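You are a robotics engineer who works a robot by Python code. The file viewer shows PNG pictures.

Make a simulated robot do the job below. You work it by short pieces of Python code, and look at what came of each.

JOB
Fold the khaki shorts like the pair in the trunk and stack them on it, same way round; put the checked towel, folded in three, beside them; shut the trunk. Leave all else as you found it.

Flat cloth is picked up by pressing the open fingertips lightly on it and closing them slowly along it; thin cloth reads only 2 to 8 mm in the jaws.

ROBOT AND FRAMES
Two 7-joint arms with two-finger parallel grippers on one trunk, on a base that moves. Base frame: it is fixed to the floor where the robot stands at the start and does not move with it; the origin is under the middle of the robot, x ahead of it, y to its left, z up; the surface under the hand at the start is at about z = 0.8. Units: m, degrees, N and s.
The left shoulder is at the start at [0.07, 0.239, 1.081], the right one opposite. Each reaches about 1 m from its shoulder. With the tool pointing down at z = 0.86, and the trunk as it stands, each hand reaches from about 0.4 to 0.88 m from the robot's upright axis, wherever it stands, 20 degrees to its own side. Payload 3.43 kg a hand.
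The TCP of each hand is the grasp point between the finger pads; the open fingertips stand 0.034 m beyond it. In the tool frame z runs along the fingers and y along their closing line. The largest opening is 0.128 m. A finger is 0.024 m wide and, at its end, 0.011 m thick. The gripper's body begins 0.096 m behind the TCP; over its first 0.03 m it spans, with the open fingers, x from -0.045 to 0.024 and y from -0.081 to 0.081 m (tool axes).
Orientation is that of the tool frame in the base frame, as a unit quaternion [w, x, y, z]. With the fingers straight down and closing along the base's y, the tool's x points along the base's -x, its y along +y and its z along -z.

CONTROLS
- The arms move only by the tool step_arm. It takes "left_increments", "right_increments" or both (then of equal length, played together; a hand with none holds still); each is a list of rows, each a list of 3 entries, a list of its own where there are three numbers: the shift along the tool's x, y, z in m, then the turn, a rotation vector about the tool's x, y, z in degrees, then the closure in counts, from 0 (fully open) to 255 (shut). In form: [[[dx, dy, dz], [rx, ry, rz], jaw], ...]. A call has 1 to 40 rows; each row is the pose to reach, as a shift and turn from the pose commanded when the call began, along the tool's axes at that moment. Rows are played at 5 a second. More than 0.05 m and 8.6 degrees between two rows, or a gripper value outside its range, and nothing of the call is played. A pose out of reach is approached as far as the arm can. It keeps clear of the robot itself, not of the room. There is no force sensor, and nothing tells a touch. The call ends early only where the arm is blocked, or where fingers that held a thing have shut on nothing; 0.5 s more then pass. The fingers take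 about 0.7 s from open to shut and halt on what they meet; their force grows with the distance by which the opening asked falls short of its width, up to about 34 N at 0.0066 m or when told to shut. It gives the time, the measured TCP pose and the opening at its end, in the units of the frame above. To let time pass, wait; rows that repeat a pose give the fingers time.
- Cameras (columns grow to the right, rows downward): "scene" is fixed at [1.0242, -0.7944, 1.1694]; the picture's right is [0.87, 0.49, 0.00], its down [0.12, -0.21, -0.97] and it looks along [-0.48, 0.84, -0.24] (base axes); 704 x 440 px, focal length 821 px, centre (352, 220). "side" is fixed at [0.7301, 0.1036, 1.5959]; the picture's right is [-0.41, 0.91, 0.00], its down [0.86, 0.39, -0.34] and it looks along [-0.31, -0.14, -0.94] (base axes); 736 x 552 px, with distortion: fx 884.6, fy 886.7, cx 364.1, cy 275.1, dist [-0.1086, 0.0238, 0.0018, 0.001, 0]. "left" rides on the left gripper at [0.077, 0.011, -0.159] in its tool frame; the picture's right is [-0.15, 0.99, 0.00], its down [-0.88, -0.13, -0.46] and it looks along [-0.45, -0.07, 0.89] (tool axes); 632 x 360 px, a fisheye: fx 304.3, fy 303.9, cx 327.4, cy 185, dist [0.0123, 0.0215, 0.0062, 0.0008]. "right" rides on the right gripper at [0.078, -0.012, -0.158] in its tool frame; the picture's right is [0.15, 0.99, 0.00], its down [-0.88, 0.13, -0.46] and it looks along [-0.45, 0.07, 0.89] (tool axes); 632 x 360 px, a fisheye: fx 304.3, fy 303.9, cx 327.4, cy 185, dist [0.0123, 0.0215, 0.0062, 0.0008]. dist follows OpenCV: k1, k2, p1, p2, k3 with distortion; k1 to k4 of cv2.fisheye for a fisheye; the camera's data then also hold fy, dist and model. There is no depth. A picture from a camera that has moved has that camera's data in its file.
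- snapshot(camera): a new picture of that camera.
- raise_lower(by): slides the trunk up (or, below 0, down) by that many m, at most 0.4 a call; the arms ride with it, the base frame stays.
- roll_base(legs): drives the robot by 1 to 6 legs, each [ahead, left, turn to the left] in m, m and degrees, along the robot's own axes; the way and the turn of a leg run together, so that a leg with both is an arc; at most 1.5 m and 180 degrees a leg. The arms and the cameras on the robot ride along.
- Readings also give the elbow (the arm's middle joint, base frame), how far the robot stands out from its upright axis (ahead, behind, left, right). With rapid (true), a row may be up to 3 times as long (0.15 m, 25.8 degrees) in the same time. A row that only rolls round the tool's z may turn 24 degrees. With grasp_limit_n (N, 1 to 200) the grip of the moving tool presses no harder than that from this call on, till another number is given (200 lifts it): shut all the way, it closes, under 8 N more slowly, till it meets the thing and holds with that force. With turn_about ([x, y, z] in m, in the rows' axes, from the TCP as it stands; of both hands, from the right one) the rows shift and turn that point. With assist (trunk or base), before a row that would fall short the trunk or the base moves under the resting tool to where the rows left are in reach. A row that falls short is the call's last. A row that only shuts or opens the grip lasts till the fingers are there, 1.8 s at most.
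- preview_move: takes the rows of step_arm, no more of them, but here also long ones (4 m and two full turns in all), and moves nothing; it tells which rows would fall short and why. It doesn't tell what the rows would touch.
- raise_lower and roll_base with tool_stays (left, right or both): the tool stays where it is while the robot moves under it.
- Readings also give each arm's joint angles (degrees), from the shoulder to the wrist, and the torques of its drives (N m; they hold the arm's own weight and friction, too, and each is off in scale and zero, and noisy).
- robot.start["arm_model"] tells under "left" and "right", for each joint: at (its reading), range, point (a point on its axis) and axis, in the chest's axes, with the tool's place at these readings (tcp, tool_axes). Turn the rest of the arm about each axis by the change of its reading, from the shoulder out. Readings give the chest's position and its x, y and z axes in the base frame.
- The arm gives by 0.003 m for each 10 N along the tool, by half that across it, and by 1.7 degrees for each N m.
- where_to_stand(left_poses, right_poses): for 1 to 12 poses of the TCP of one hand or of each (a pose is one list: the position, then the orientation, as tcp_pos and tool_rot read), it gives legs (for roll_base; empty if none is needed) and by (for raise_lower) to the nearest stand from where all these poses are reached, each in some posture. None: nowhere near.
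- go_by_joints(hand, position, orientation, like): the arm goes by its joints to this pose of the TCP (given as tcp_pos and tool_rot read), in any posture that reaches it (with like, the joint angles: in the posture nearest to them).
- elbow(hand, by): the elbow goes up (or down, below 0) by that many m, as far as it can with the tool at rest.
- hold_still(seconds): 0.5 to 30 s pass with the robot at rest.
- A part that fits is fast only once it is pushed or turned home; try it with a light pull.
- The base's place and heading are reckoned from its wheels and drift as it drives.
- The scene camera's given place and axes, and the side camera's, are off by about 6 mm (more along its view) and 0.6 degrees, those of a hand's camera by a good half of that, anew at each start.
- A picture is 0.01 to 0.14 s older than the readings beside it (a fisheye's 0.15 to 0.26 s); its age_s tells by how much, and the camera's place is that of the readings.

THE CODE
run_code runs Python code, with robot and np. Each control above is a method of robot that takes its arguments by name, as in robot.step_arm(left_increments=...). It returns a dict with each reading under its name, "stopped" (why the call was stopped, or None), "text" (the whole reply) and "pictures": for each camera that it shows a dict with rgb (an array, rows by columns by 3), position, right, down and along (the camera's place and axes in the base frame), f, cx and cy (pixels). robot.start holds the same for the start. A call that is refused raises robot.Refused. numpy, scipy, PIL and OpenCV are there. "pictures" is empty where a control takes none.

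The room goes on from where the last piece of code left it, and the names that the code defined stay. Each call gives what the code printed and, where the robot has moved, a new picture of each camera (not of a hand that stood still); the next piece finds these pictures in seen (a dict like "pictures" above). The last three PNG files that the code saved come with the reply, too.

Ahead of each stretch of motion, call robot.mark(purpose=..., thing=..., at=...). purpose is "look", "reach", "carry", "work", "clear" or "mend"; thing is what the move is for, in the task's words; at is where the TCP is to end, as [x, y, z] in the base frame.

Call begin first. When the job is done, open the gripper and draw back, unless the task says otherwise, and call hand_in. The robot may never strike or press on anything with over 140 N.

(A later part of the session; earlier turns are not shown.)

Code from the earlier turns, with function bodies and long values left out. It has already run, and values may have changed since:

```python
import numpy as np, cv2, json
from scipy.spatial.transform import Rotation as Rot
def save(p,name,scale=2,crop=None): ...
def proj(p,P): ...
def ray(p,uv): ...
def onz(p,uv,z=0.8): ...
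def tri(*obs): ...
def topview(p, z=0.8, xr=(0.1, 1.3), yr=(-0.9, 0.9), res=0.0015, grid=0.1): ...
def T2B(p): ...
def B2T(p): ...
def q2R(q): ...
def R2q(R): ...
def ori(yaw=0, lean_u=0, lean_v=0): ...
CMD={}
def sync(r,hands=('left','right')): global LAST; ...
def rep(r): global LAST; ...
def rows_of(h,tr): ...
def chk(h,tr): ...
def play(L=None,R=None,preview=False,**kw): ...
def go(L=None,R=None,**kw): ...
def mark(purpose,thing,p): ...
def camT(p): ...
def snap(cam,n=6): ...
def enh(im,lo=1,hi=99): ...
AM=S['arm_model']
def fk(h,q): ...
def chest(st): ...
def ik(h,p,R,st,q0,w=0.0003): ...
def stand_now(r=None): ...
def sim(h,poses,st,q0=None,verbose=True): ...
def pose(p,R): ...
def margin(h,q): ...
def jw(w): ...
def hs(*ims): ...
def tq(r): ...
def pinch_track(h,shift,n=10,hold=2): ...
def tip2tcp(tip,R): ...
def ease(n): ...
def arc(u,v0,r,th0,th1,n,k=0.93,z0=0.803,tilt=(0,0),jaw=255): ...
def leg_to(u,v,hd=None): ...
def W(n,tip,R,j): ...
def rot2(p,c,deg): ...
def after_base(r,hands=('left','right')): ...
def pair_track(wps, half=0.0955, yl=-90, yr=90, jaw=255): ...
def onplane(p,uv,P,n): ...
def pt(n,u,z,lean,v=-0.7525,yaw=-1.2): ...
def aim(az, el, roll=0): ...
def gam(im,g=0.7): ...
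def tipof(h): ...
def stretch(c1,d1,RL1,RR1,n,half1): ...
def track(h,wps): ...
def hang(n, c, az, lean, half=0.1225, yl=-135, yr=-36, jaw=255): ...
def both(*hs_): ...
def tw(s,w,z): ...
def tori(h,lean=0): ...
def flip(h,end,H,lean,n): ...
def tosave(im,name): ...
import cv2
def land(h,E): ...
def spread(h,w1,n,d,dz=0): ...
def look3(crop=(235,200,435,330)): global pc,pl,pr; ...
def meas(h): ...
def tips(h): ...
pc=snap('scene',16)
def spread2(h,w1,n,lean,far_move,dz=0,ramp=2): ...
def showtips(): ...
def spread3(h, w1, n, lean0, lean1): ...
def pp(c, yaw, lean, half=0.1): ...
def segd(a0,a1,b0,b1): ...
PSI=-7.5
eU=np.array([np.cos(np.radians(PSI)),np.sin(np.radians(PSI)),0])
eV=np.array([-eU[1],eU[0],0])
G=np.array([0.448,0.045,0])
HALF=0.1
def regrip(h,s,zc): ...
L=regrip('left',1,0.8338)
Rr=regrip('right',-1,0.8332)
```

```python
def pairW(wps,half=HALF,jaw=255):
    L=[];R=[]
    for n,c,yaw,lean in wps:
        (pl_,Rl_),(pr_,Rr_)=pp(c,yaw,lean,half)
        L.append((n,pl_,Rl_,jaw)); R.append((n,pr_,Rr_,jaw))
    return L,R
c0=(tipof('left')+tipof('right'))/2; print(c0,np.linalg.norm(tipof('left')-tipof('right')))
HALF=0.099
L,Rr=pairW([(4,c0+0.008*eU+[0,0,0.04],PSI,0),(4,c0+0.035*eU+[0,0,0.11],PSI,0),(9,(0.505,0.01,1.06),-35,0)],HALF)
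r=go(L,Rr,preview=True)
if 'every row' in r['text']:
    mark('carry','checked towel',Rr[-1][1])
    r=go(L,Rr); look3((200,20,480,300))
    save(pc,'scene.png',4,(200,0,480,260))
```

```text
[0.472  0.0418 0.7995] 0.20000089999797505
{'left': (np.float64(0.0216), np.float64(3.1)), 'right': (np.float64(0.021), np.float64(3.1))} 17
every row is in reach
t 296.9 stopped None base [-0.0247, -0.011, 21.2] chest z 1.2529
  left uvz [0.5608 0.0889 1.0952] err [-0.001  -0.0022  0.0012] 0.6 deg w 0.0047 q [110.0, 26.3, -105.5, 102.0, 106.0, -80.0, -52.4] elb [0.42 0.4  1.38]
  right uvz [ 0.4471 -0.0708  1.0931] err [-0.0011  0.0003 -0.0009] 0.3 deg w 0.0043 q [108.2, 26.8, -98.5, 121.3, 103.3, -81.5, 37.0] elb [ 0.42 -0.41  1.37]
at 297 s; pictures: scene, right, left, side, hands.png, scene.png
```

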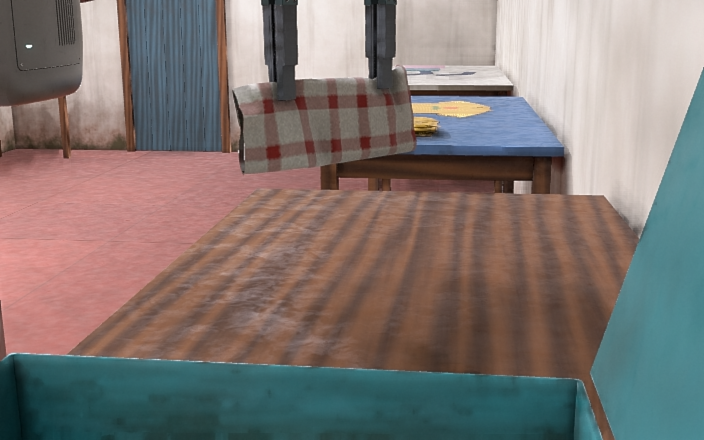

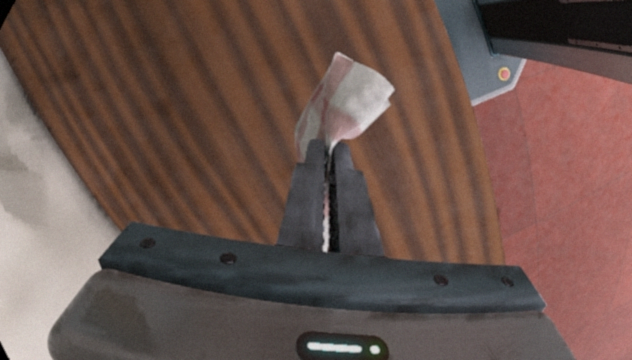

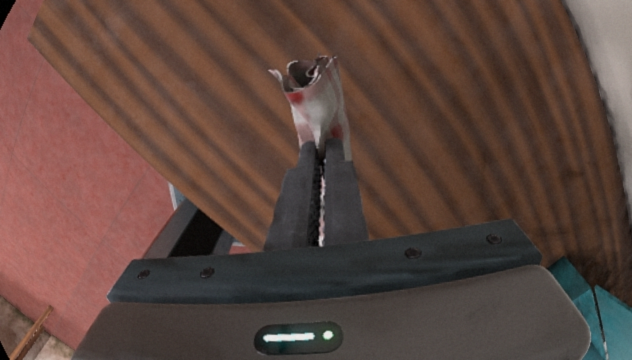

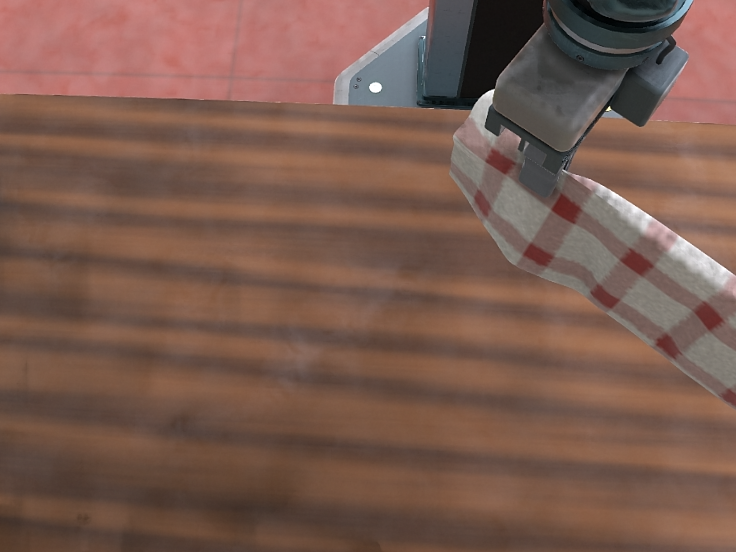

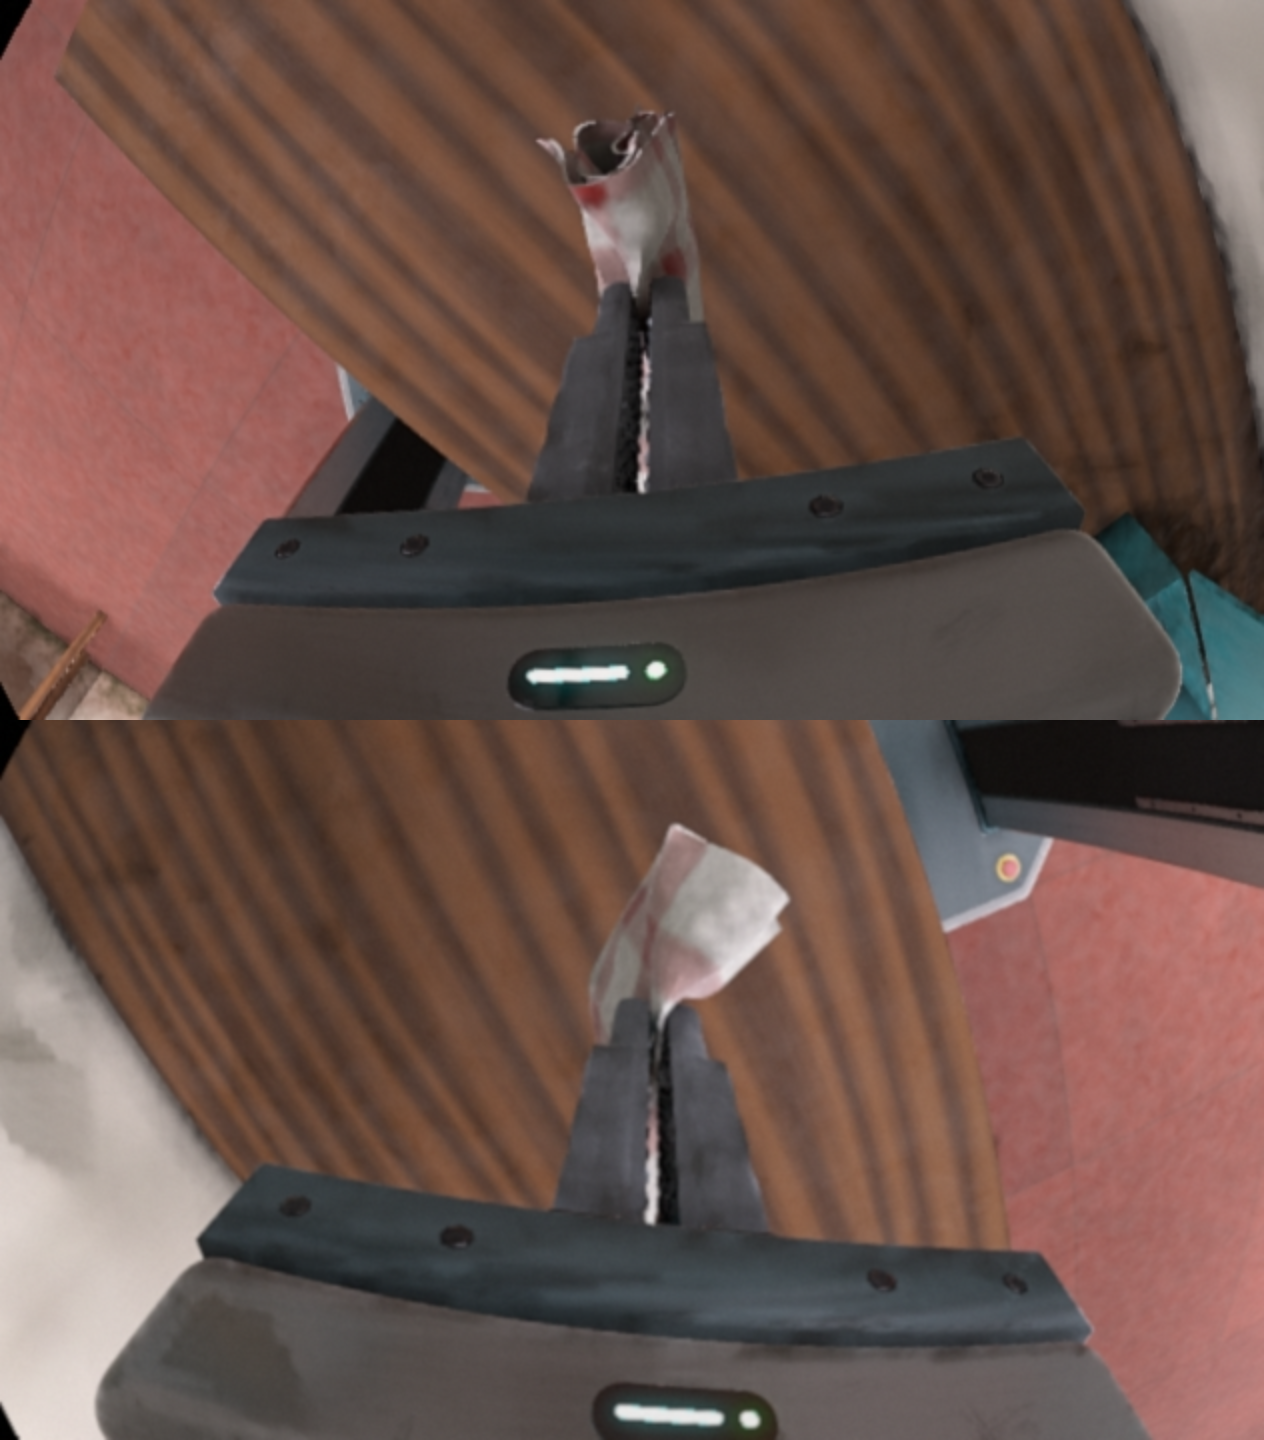

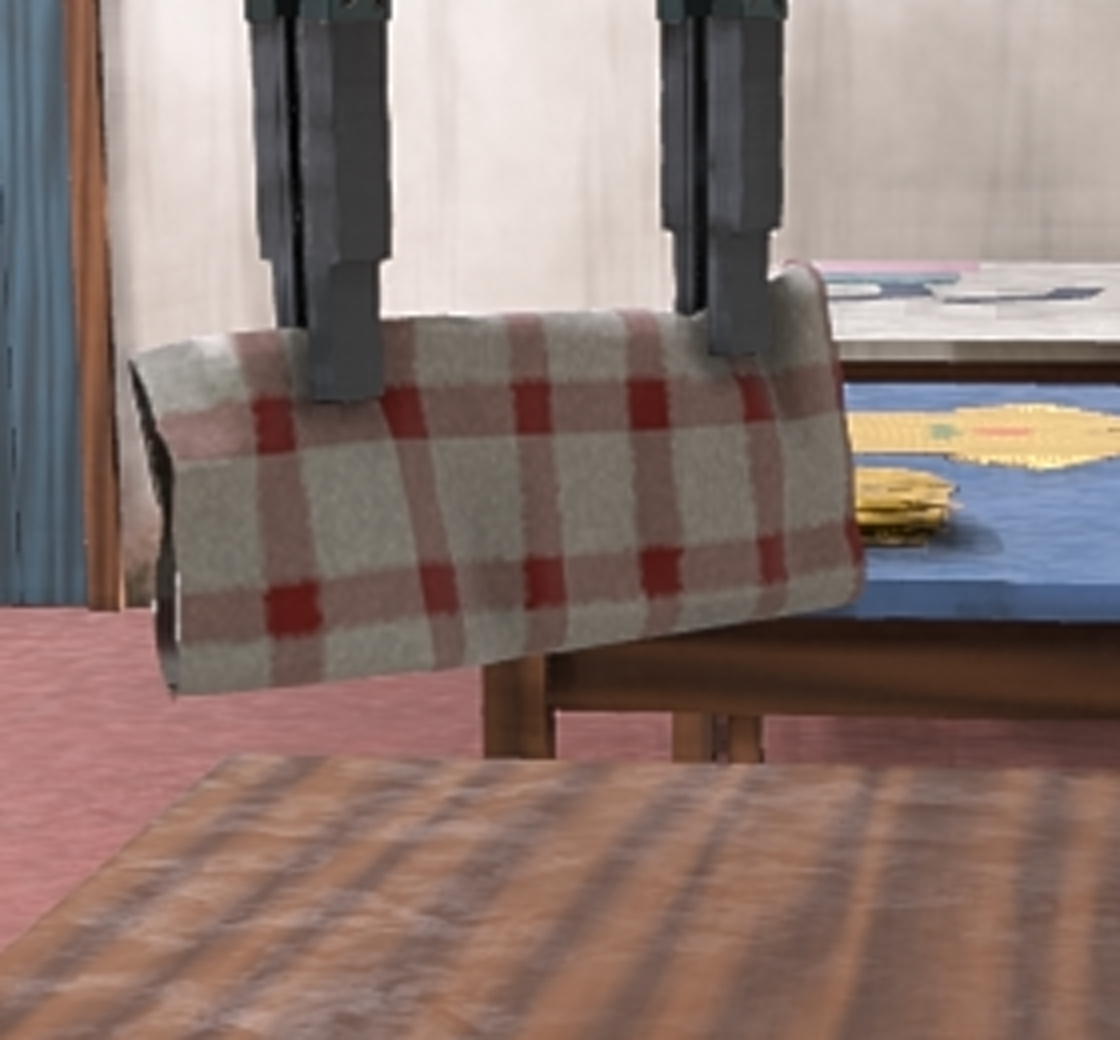

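```python
st=(-0.05,-0.96,-20,1.253)
seq=[((0.535,-1.165,1.04),-90,0),((0.535,-1.165,0.89),-90,0),((0.535,-1.075,0.83),-90,-25),((0.535,-1.075,0.805),-90,0)]
P=[pp(*s) for s in seq]; ok=True
for k,h in enumerate(('left','right')):
    o=sim(h,[p[k] for p in P],st); ok&=max(x[1] for x in o)<0.001
leg=leg_to(*st[:3]); print(leg,ok)
if ok:
    mark('carry','checked towel',(0.42,-1.21,1.094))
    r=robot.roll_base(legs=[leg]); after_base(r); print(r['text'][:300])
    pl=snap('left'); pr=snap('right')
    tosave(np.vstack([cv2.resize(pl['rgb'],None,fx=2,fy=2),cv2.resize(pr['rgb'],None,fx=2,fy=2)]),'hands.png')
```

```text
left [ 0.635 -1.165  1.074] err 0.000 [ 101.   11. -103.   66.  105.  -85. -107.] elb [ 0.5  -0.85  1.33] wr [ 0.63 -1.16  1.31]
left [ 0.635 -1.165  0.924] err 0.000 [  90.   10. -108.   64.   98.  -74. -107.] elb [ 0.51 -0.86  1.25] wr [ 0.64 -1.17  1.16]
left [ 0.635 -1.089  0.861] err 0.000 [  86.    2. -118.   53.   95.  -89. -110.] elb [ 0.49 -0.91  1.21] wr [ 0.63 -1.19  1.07]
left [ 0.635 -1.075  0.839] err 0.000 [  85.   20. -111.   74.   92.  -67. -106.] elb [ 0.52 -0.79  1.21] wr [ 0.64 -1.08  1.08]
right [ 0.435 -1.165  1.074] err 0.000 [ 107.   20. -103.  107.  103.  -79.   65.] elb [ 0.26 -1.45  1.37] wr [ 0.44 -1.16  1.31]
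right [ 0.435 -1.165  0.924] err 0.000 [  94.   18. -111.  106.   89.  -70.   68.] elb [ 0.29 -1.45  1.27] wr [ 0.44 -1.16  1.16]
right [ 0.435 -1.089  0.861] err 0.000 [  80.   21. -105.  102.   90.  -52.   58.] elb [ 0.27 -1.46  1.17] wr [ 0.44 -1.19  1.07]
right [ 0.435 -1.075  0.839] err 0.000 [  86.    6. -113.   99.   82.  -67.   75.] elb [ 0.33 -1.37  1.21] wr [ 0.44 -1.07  1.08]
[0.14873262395172548, -0.9522877893277357, -19.5] True
t 302.4 stopped None base [0.3048, -0.9089, 2.1] chest z 1.2529
  left uvz [ 0.5356 -1.0676  1.0948] err [0. 0. 0.] 0.0 deg w 0.0047 q [109.9, 26.3, -105.5, 101.9, 106.0, -79.9, -52.4] elb [ 0.51 -0.73  1.38]
  right uvz [ 0.3749 -1.1809  1.0929] err [0. 0. 0.] 0.0 deg w 0.0043 q [108.2, 26.8, -98.5, 121.4, 103.3, -81.5, 37.0] elb [ 0.24 -1.49  1.37]
clock: 302.4
left_tcp_pos: [0.8924, -0.7939, 1.0948]
left_tool_rot: [0.004, 0.875, 0.484, 0.0]
left_width: 0.0047
left_joint angles: [109.9, 26.3, -105.5, 101.9, 106.0, -79.9, -52.4]
left_joint torques: [27.15, 0.23, 8.46, -3.0, -0.51, -0.24, -0.22]
left_elbow: [0.74, -0.492, 1.381]
right_tcp_pos: [
at 303 s; pictures: scene, right, left, side, hands.png
```

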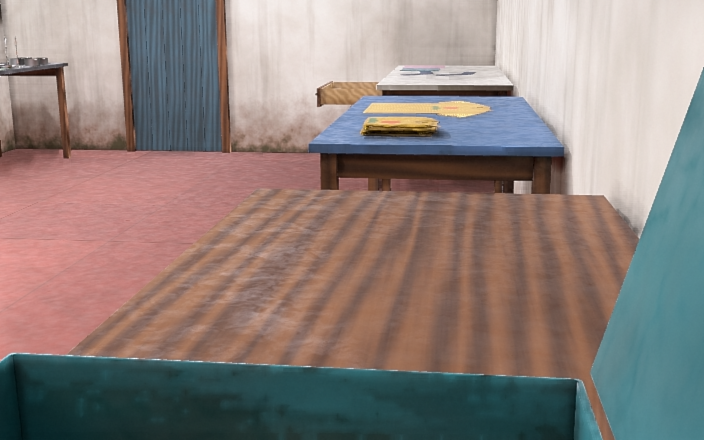

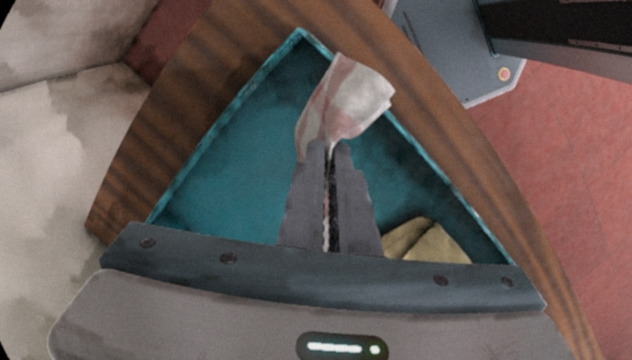

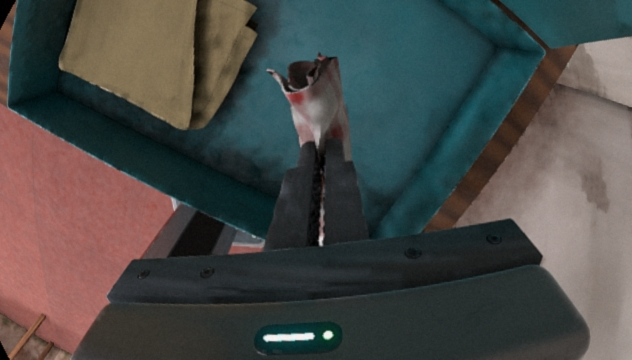

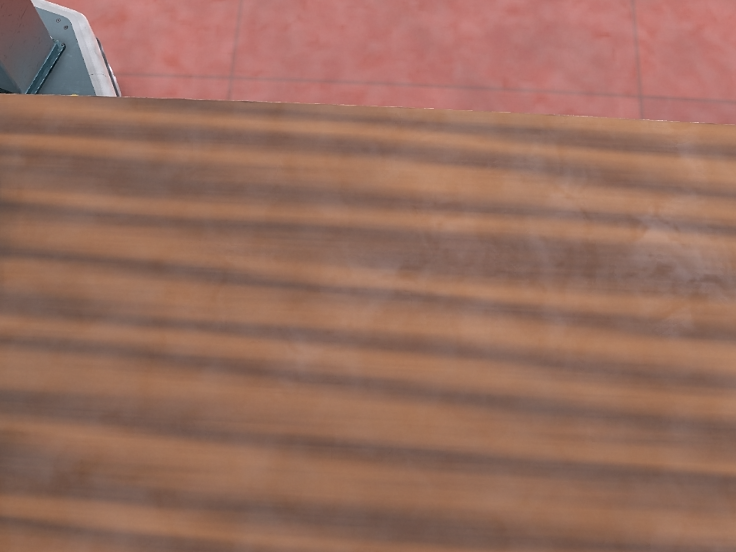

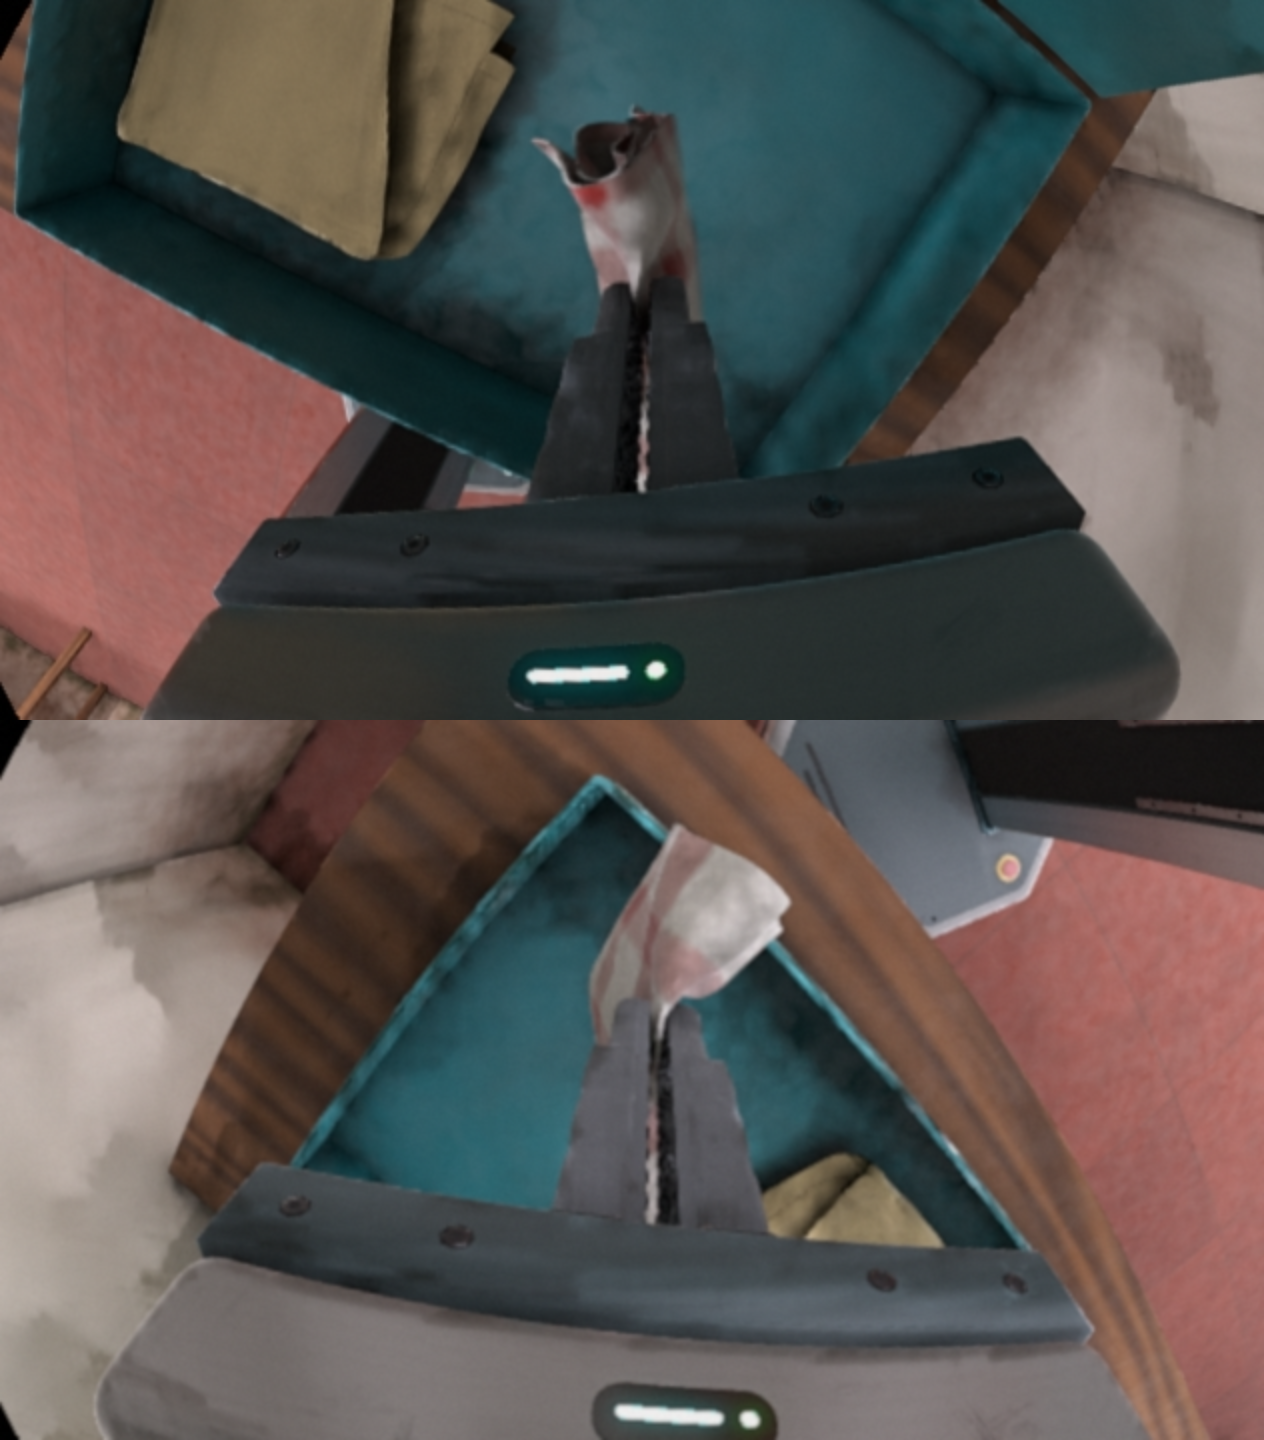

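```python
pl=snap('left',10); pr=snap('right',10)
print('near-left rim',onz(pl,(9,106),0.917),'far-right rim',onz(pl,(544,52),0.917),'near-right rim',onz(pr,(299,27.5),0.917))
print('floor far-right',onz(pl,(498,47),0.805),'floor near-left',onz(pl,(57,91),0.805))
a=gam(topview(pl,z=0.917,xr=(0.28,0.85),yr=(-1.33,-0.52),res=0.001,grid=0.05),0.6)
b=gam(topview(pr,z=0.917,xr=(0.28,0.85),yr=(-1.33,-0.52),res=0.001,grid=0.05),0.6)
save(np.vstack([a,b]),'rim.png',1)
a=gam(topview(pl,z=0.808,xr=(0.28,0.85),yr=(-1.33,-0.52),res=0.001,grid=0.05),0.6)
b=gam(topview(pr,z=0.808,xr=(0.28,0.85),yr=(-1.33,-0.52),res=0.001,grid=0.05),0.6)
save(np.vstack([a,b]),'floor.png',1)
```

```text
near-left rim [ 0.3441 -0.6042  0.917 ] far-right rim [ 0.7419 -1.2652  0.917 ] near-right rim [ 0.3311 -1.2681  0.917 ]
floor far-right [ 0.7391 -1.2636  0.805 ] floor near-left [ 0.3431 -0.6049  0.805 ]
at 303 s; pictures: rim.png, floor.png
```

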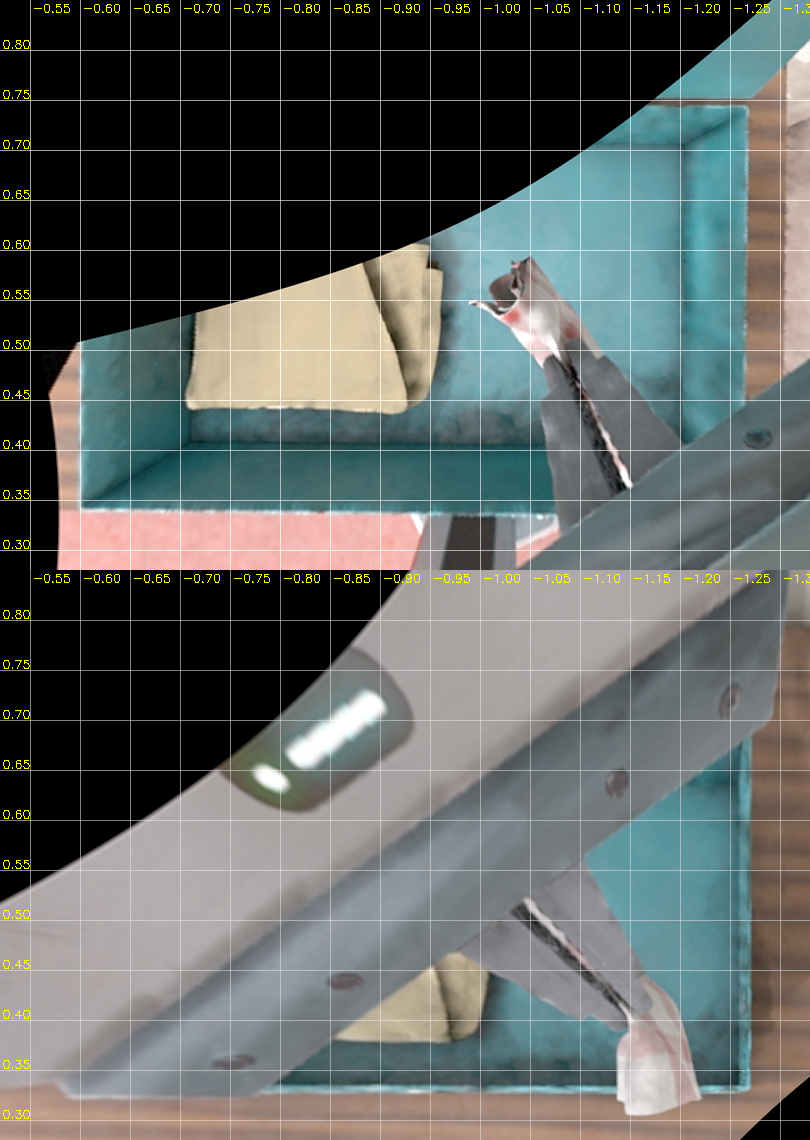

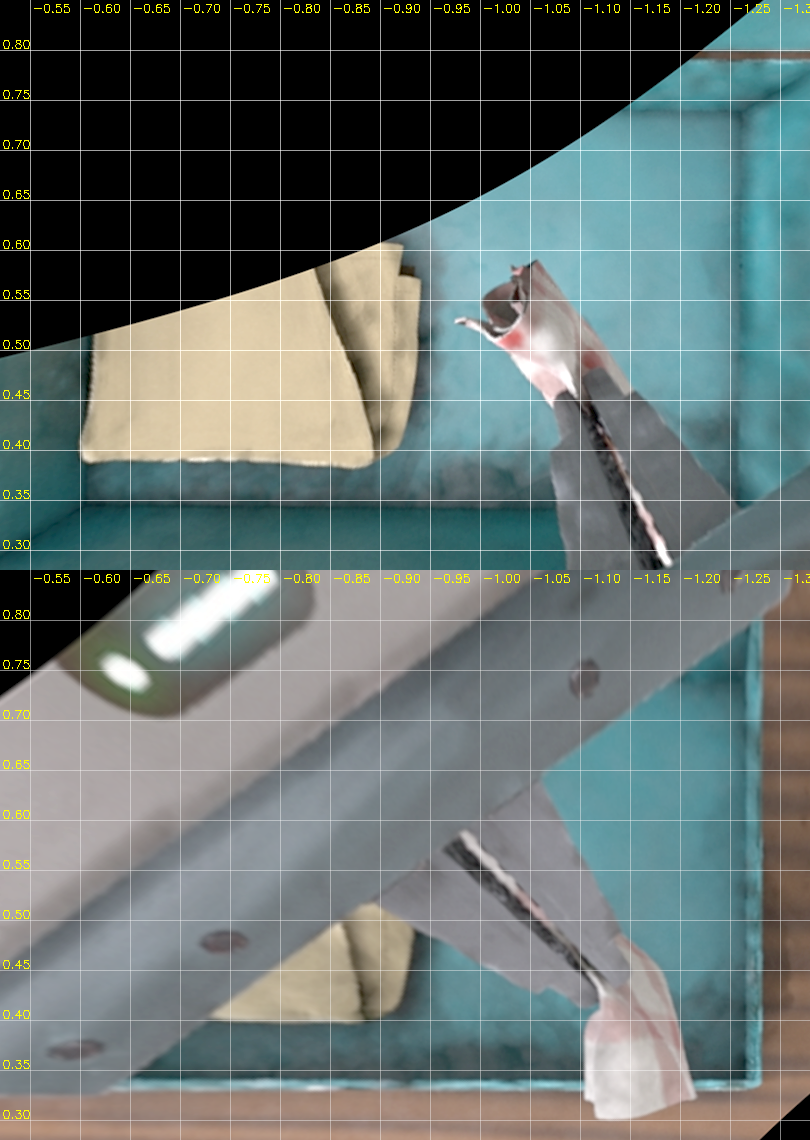

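```python
c0=(tipof('left')+tipof('right'))/2; print(c0)
UC=0.533; YW=-90.6
L,Rr=pairW([(8,(0.525,-1.165,1.045),-84,0),(3,(UC,-1.178,1.0),YW,0),(6,(UC,-1.182,0.905),YW,0)],HALF)
r=go(L,Rr,preview=True)
def look2():
    global pl,pr
    pl=snap('left'); pr=snap('right')
    tosave(gam(np.vstack([cv2.resize(pl['rgb'],None,fx=2,fy=2,interpolation=cv2.INTER_CUBIC),cv2.resize(pr['rgb'],None,fx=2,fy=2,interpolation=cv2.INTER_CUBIC)]),0.8),'hands.png')
if 'every row' in r['text']:
    mark('carry','checked towel',Rr[-1][1])
    r=go(L,Rr); look2()
```

```text
[ 0.4554 -1.1244  1.0599]
{'left': (np.float64(0.02), np.float64(3.8)), 'right': (np.float64(0.0188), np.float64(3.7))} 17
every row is in reach
t 307.2 stopped None base [0.3047, -0.9089, 2.1] chest z 1.2467
  left uvz [ 0.6315 -1.1838  0.9388] err [-0.0005 -0.0007 -0.0002] 0.4 deg w 0.0047 q [92.5, 8.0, -107.3, 65.3, 99.0, -75.4, -105.2] elb [ 0.51 -0.87  1.26]
  right uvz [ 0.4347 -1.1817  0.939 ] err [ 0.0007 -0.0007 -0.    ] 0.2 deg w 0.0043 q [96.9, 21.1, -110.0, 109.8, 90.1, -71.5, 68.8] elb [ 0.28 -1.46  1.28]
at 307 s; pictures: scene, right, left, side, hands.png
```

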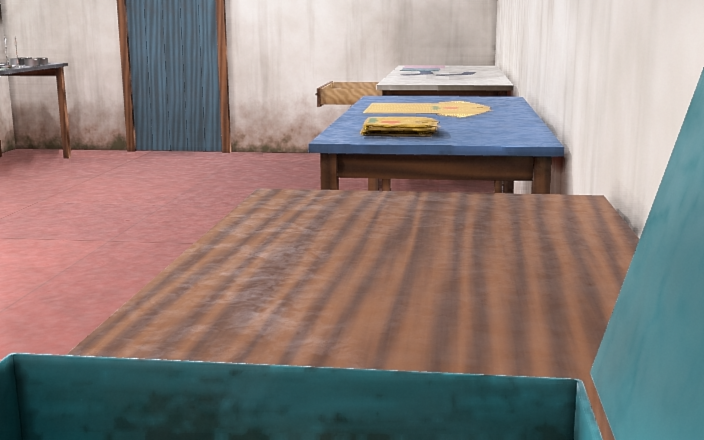

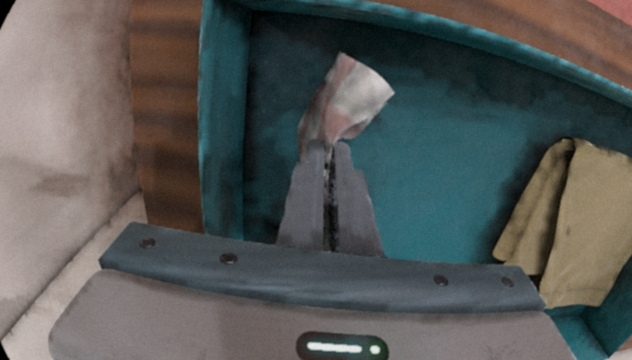

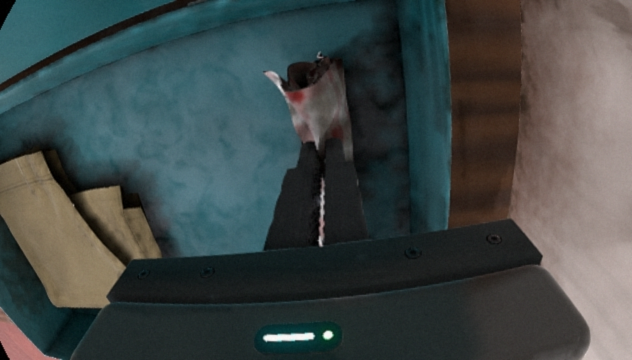

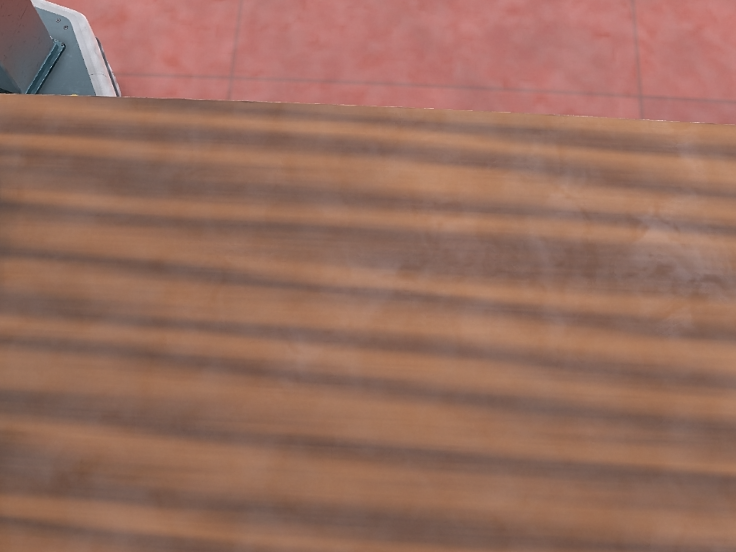

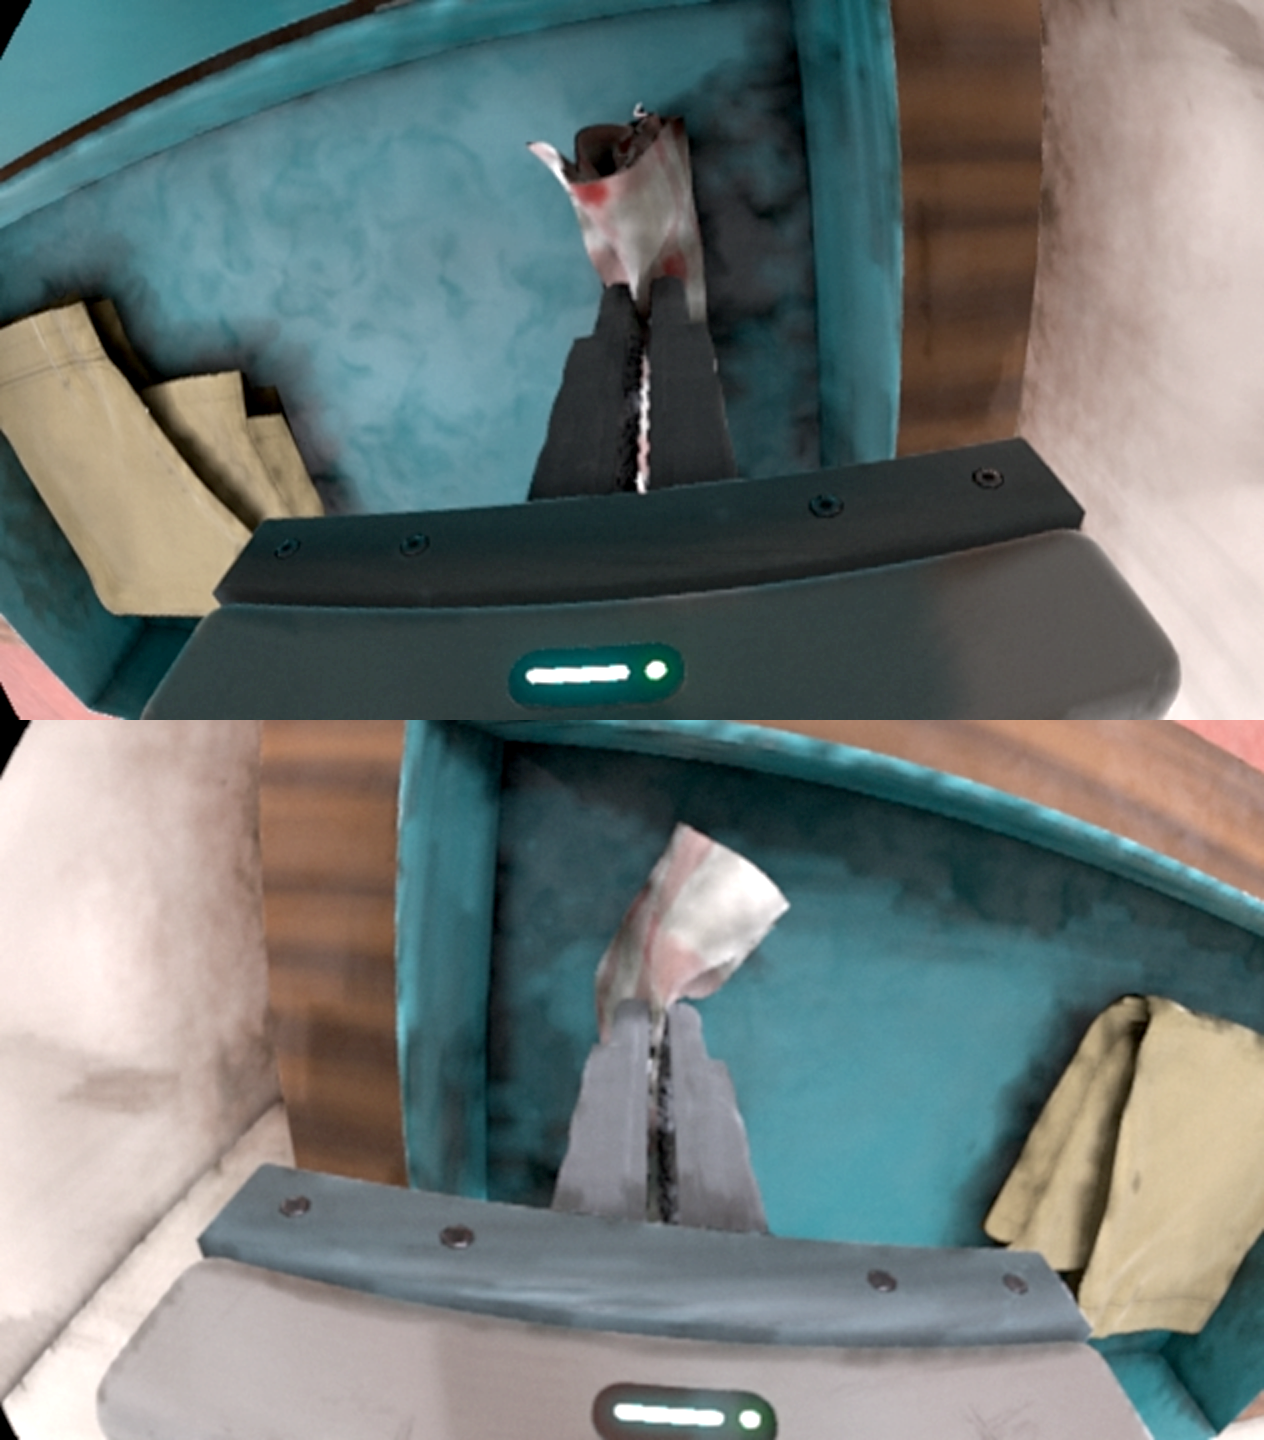

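```python
L,Rr=pairW([(2,(UC,-1.176,0.890),YW,0),(3,(UC,-1.148,0.872),YW,-6),(3,(UC,-1.112,0.851),YW,-16),(4,(UC,-1.076,0.835),YW,-27)],HALF)
r=go(L,Rr,preview=True)
if 'every row' in r['text']:
    mark('carry','checked towel',Rr[-1][1])
    r=go(L,Rr); look2()
    a=gam(topview(pl,z=0.81,xr=(0.55,0.77),yr=(-1.28,-0.90),res=0.0005,grid=0.05),0.7)
    b=gam(topview(pr,z=0.81,xr=(0.31,0.53),yr=(-1.28,-0.90),res=0.0005,grid=0.05),0.7)
    save(np.vstack([a,b]),'floor.png',1)
```

```text
{'left': (np.float64(0.0132), np.float64(3.3)), 'right': (np.float64(0.0132), np.float64(3.3))} 12
every row is in reach
t 311.3 stopped None base [0.3047, -0.9089, 2.1] chest z 1.2476
  left uvz [ 0.6318 -1.0924  0.8657] err [-0.0001  0.0001  0.0004] 0.4 deg w 0.0047 q [87.5, 1.5, -118.6, 55.5, 96.0, -90.6, -107.5] elb [ 0.49 -0.92  1.21]
  right uvz [ 0.4341 -1.0909  0.8651] err [ 0.0003 -0.0005 -0.0002] 0.1 deg w 0.0043 q [80.2, 23.7, -104.0, 105.5, 89.6, -51.4, 59.7] elb [ 0.26 -1.48  1.17]
at 312 s; pictures: scene, right, left, side, hands.png, floor.png
```

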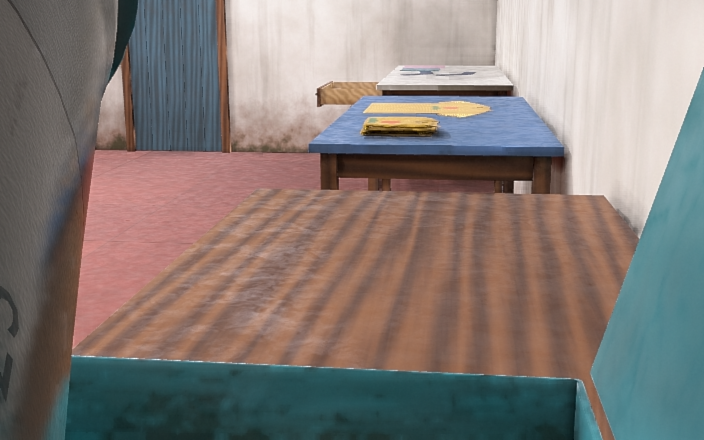

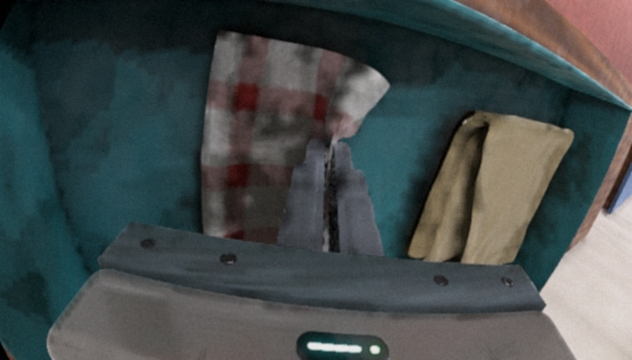

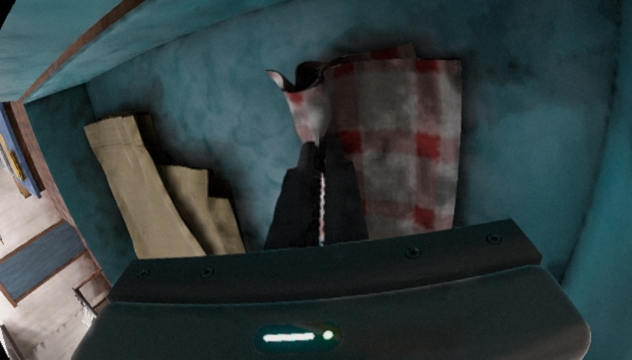

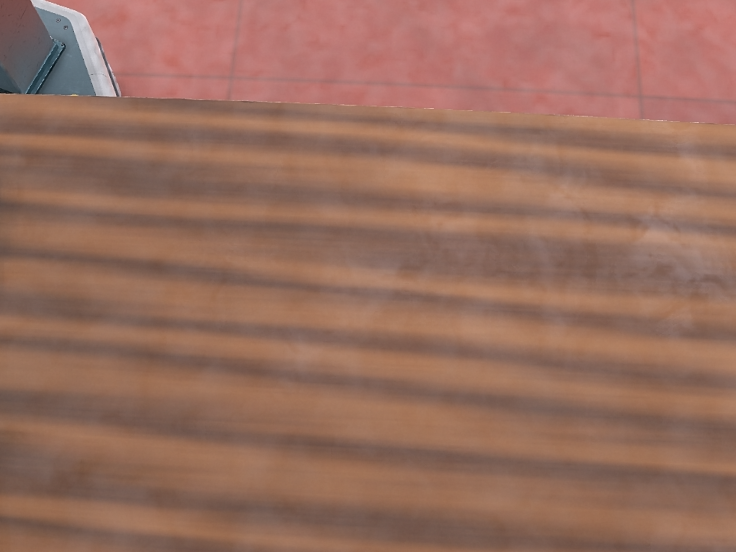

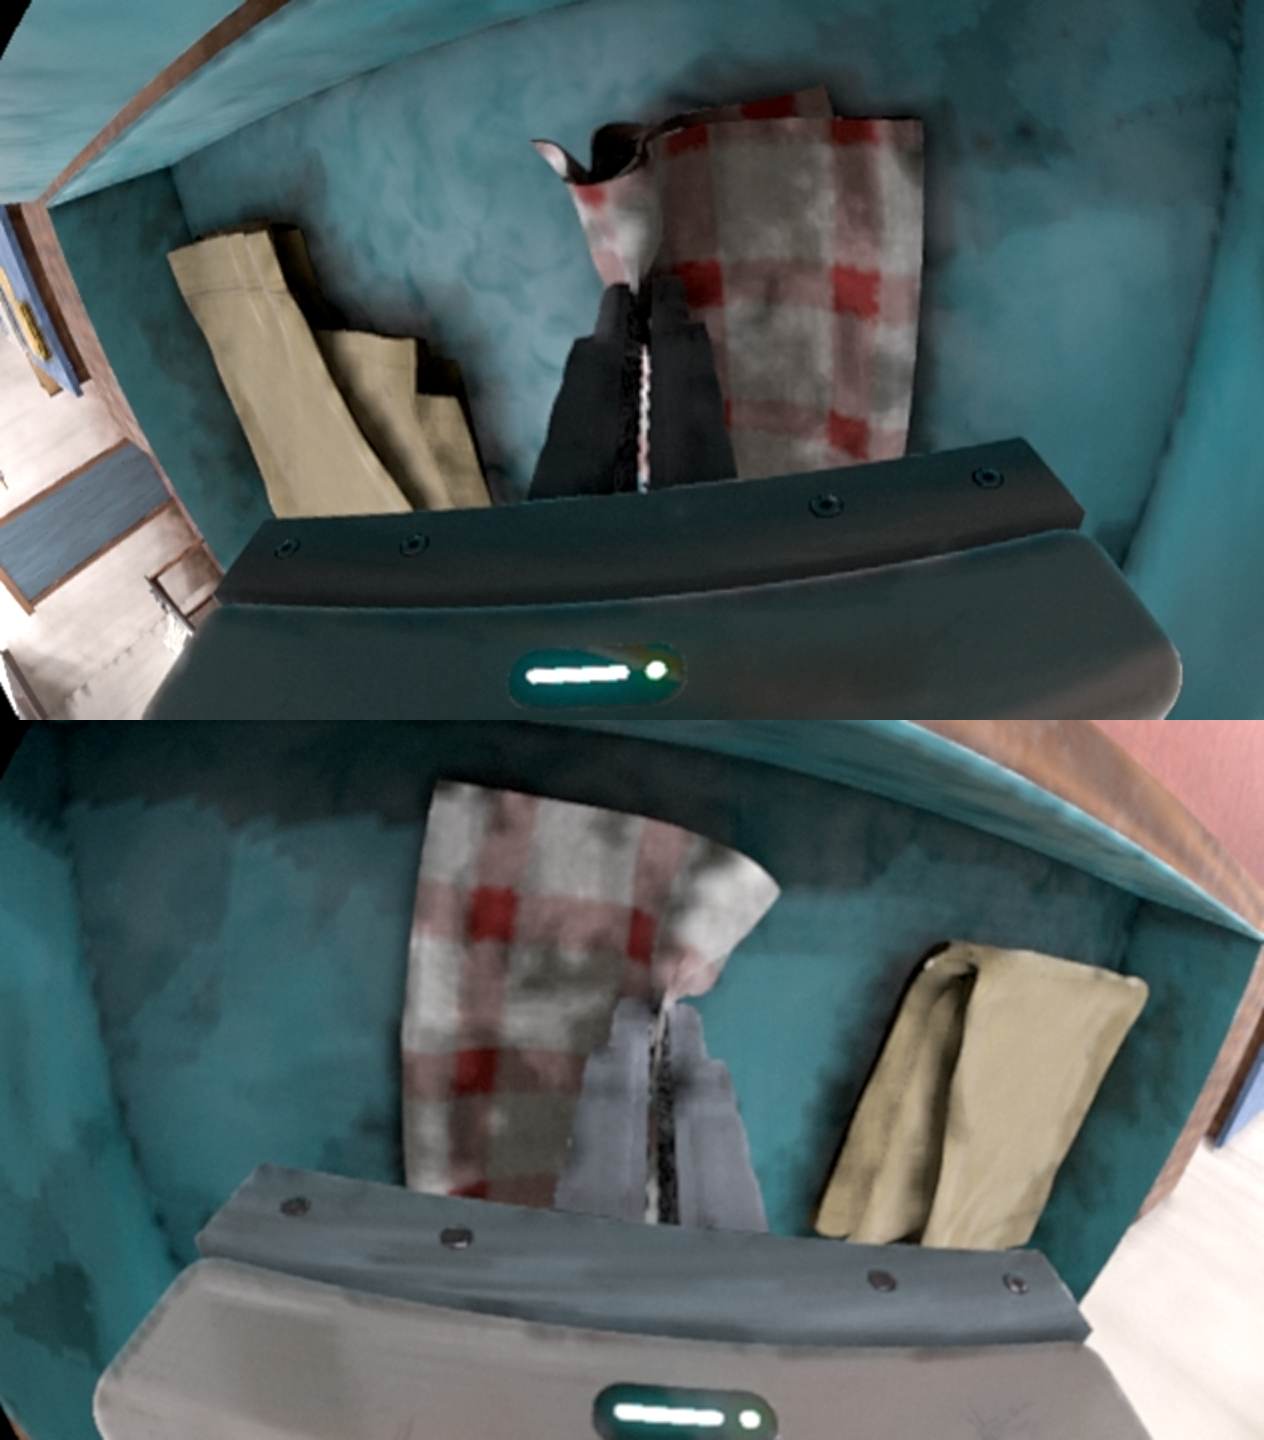

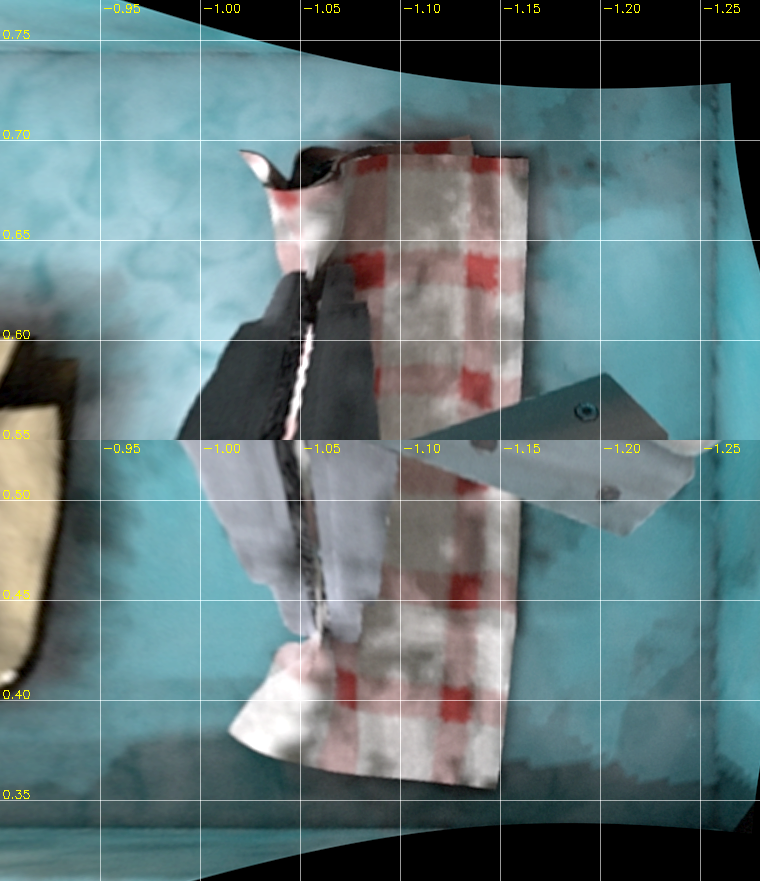

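```python
L,Rr=pairW([(2,(UC,-1.080,0.824),YW,-28),(3,(UC,-1.092,0.8135),YW,-22),(5,(UC,-1.094,0.8065),YW,0)],HALF)
r=go(L,Rr,preview=True)
def floorview():
    a=gam(topview(pl,z=0.81,xr=(0.55,0.77),yr=(-1.28,-0.90),res=0.0005,grid=0.05),0.7)
    b=gam(topview(pr,z=0.81,xr=(0.31,0.53),yr=(-1.28,-0.90),res=0.0005,grid=0.05),0.7)
    save(np.vstack([a,b]),'floor.png',1)
def tips2():
    for h in ('left','right'):
        p,R=meas(h); print(h,'lean v',np.degrees(R[1,2]).round(2),[t.round(4) for t in sorted(tips(h),key=lambda x:x[1])])
if 'every row' in r['text']:
    mark('carry','checked towel',Rr[-1][1])
    r=go(L,Rr); tips2(); look2(); floorview()
```

```text
{'left': (np.float64(0.0065), np.float64(4.4)), 'right': (np.float64(0.0065), np.float64(4.4))} 10
every row is in reach
t 314.0 stopped None base [0.3047, -0.9089, 2.1] chest z 1.2462
  left uvz [ 0.6313 -1.0948  0.8475] err [-0.0007  0.0002  0.007 ] 0.4 deg w 0.0051 q [87.1, 17.6, -112.0, 74.6, 93.0, -67.4, -103.8] elb [ 0.52 -0.8   1.21]
  right uvz [ 0.4342 -1.0911  0.8481] err [0.0002 0.0019 0.0076] 0.7 deg w 0.0055 q [87.5, 9.3, -112.7, 102.9, 81.8, -67.5, 76.5] elb [ 0.33 -1.39  1.22]
left lean v 0.18 [array([ 0.6314, -1.1028,  0.8135]), array([ 0.6315, -1.0867,  0.8135])]
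right lean v 0.56 [array([ 0.4343, -1.099 ,  0.814 ]), array([ 0.4344, -1.0825,  0.8142])]
at 314 s; pictures: scene, right, left, side, hands.png, floor.png
```

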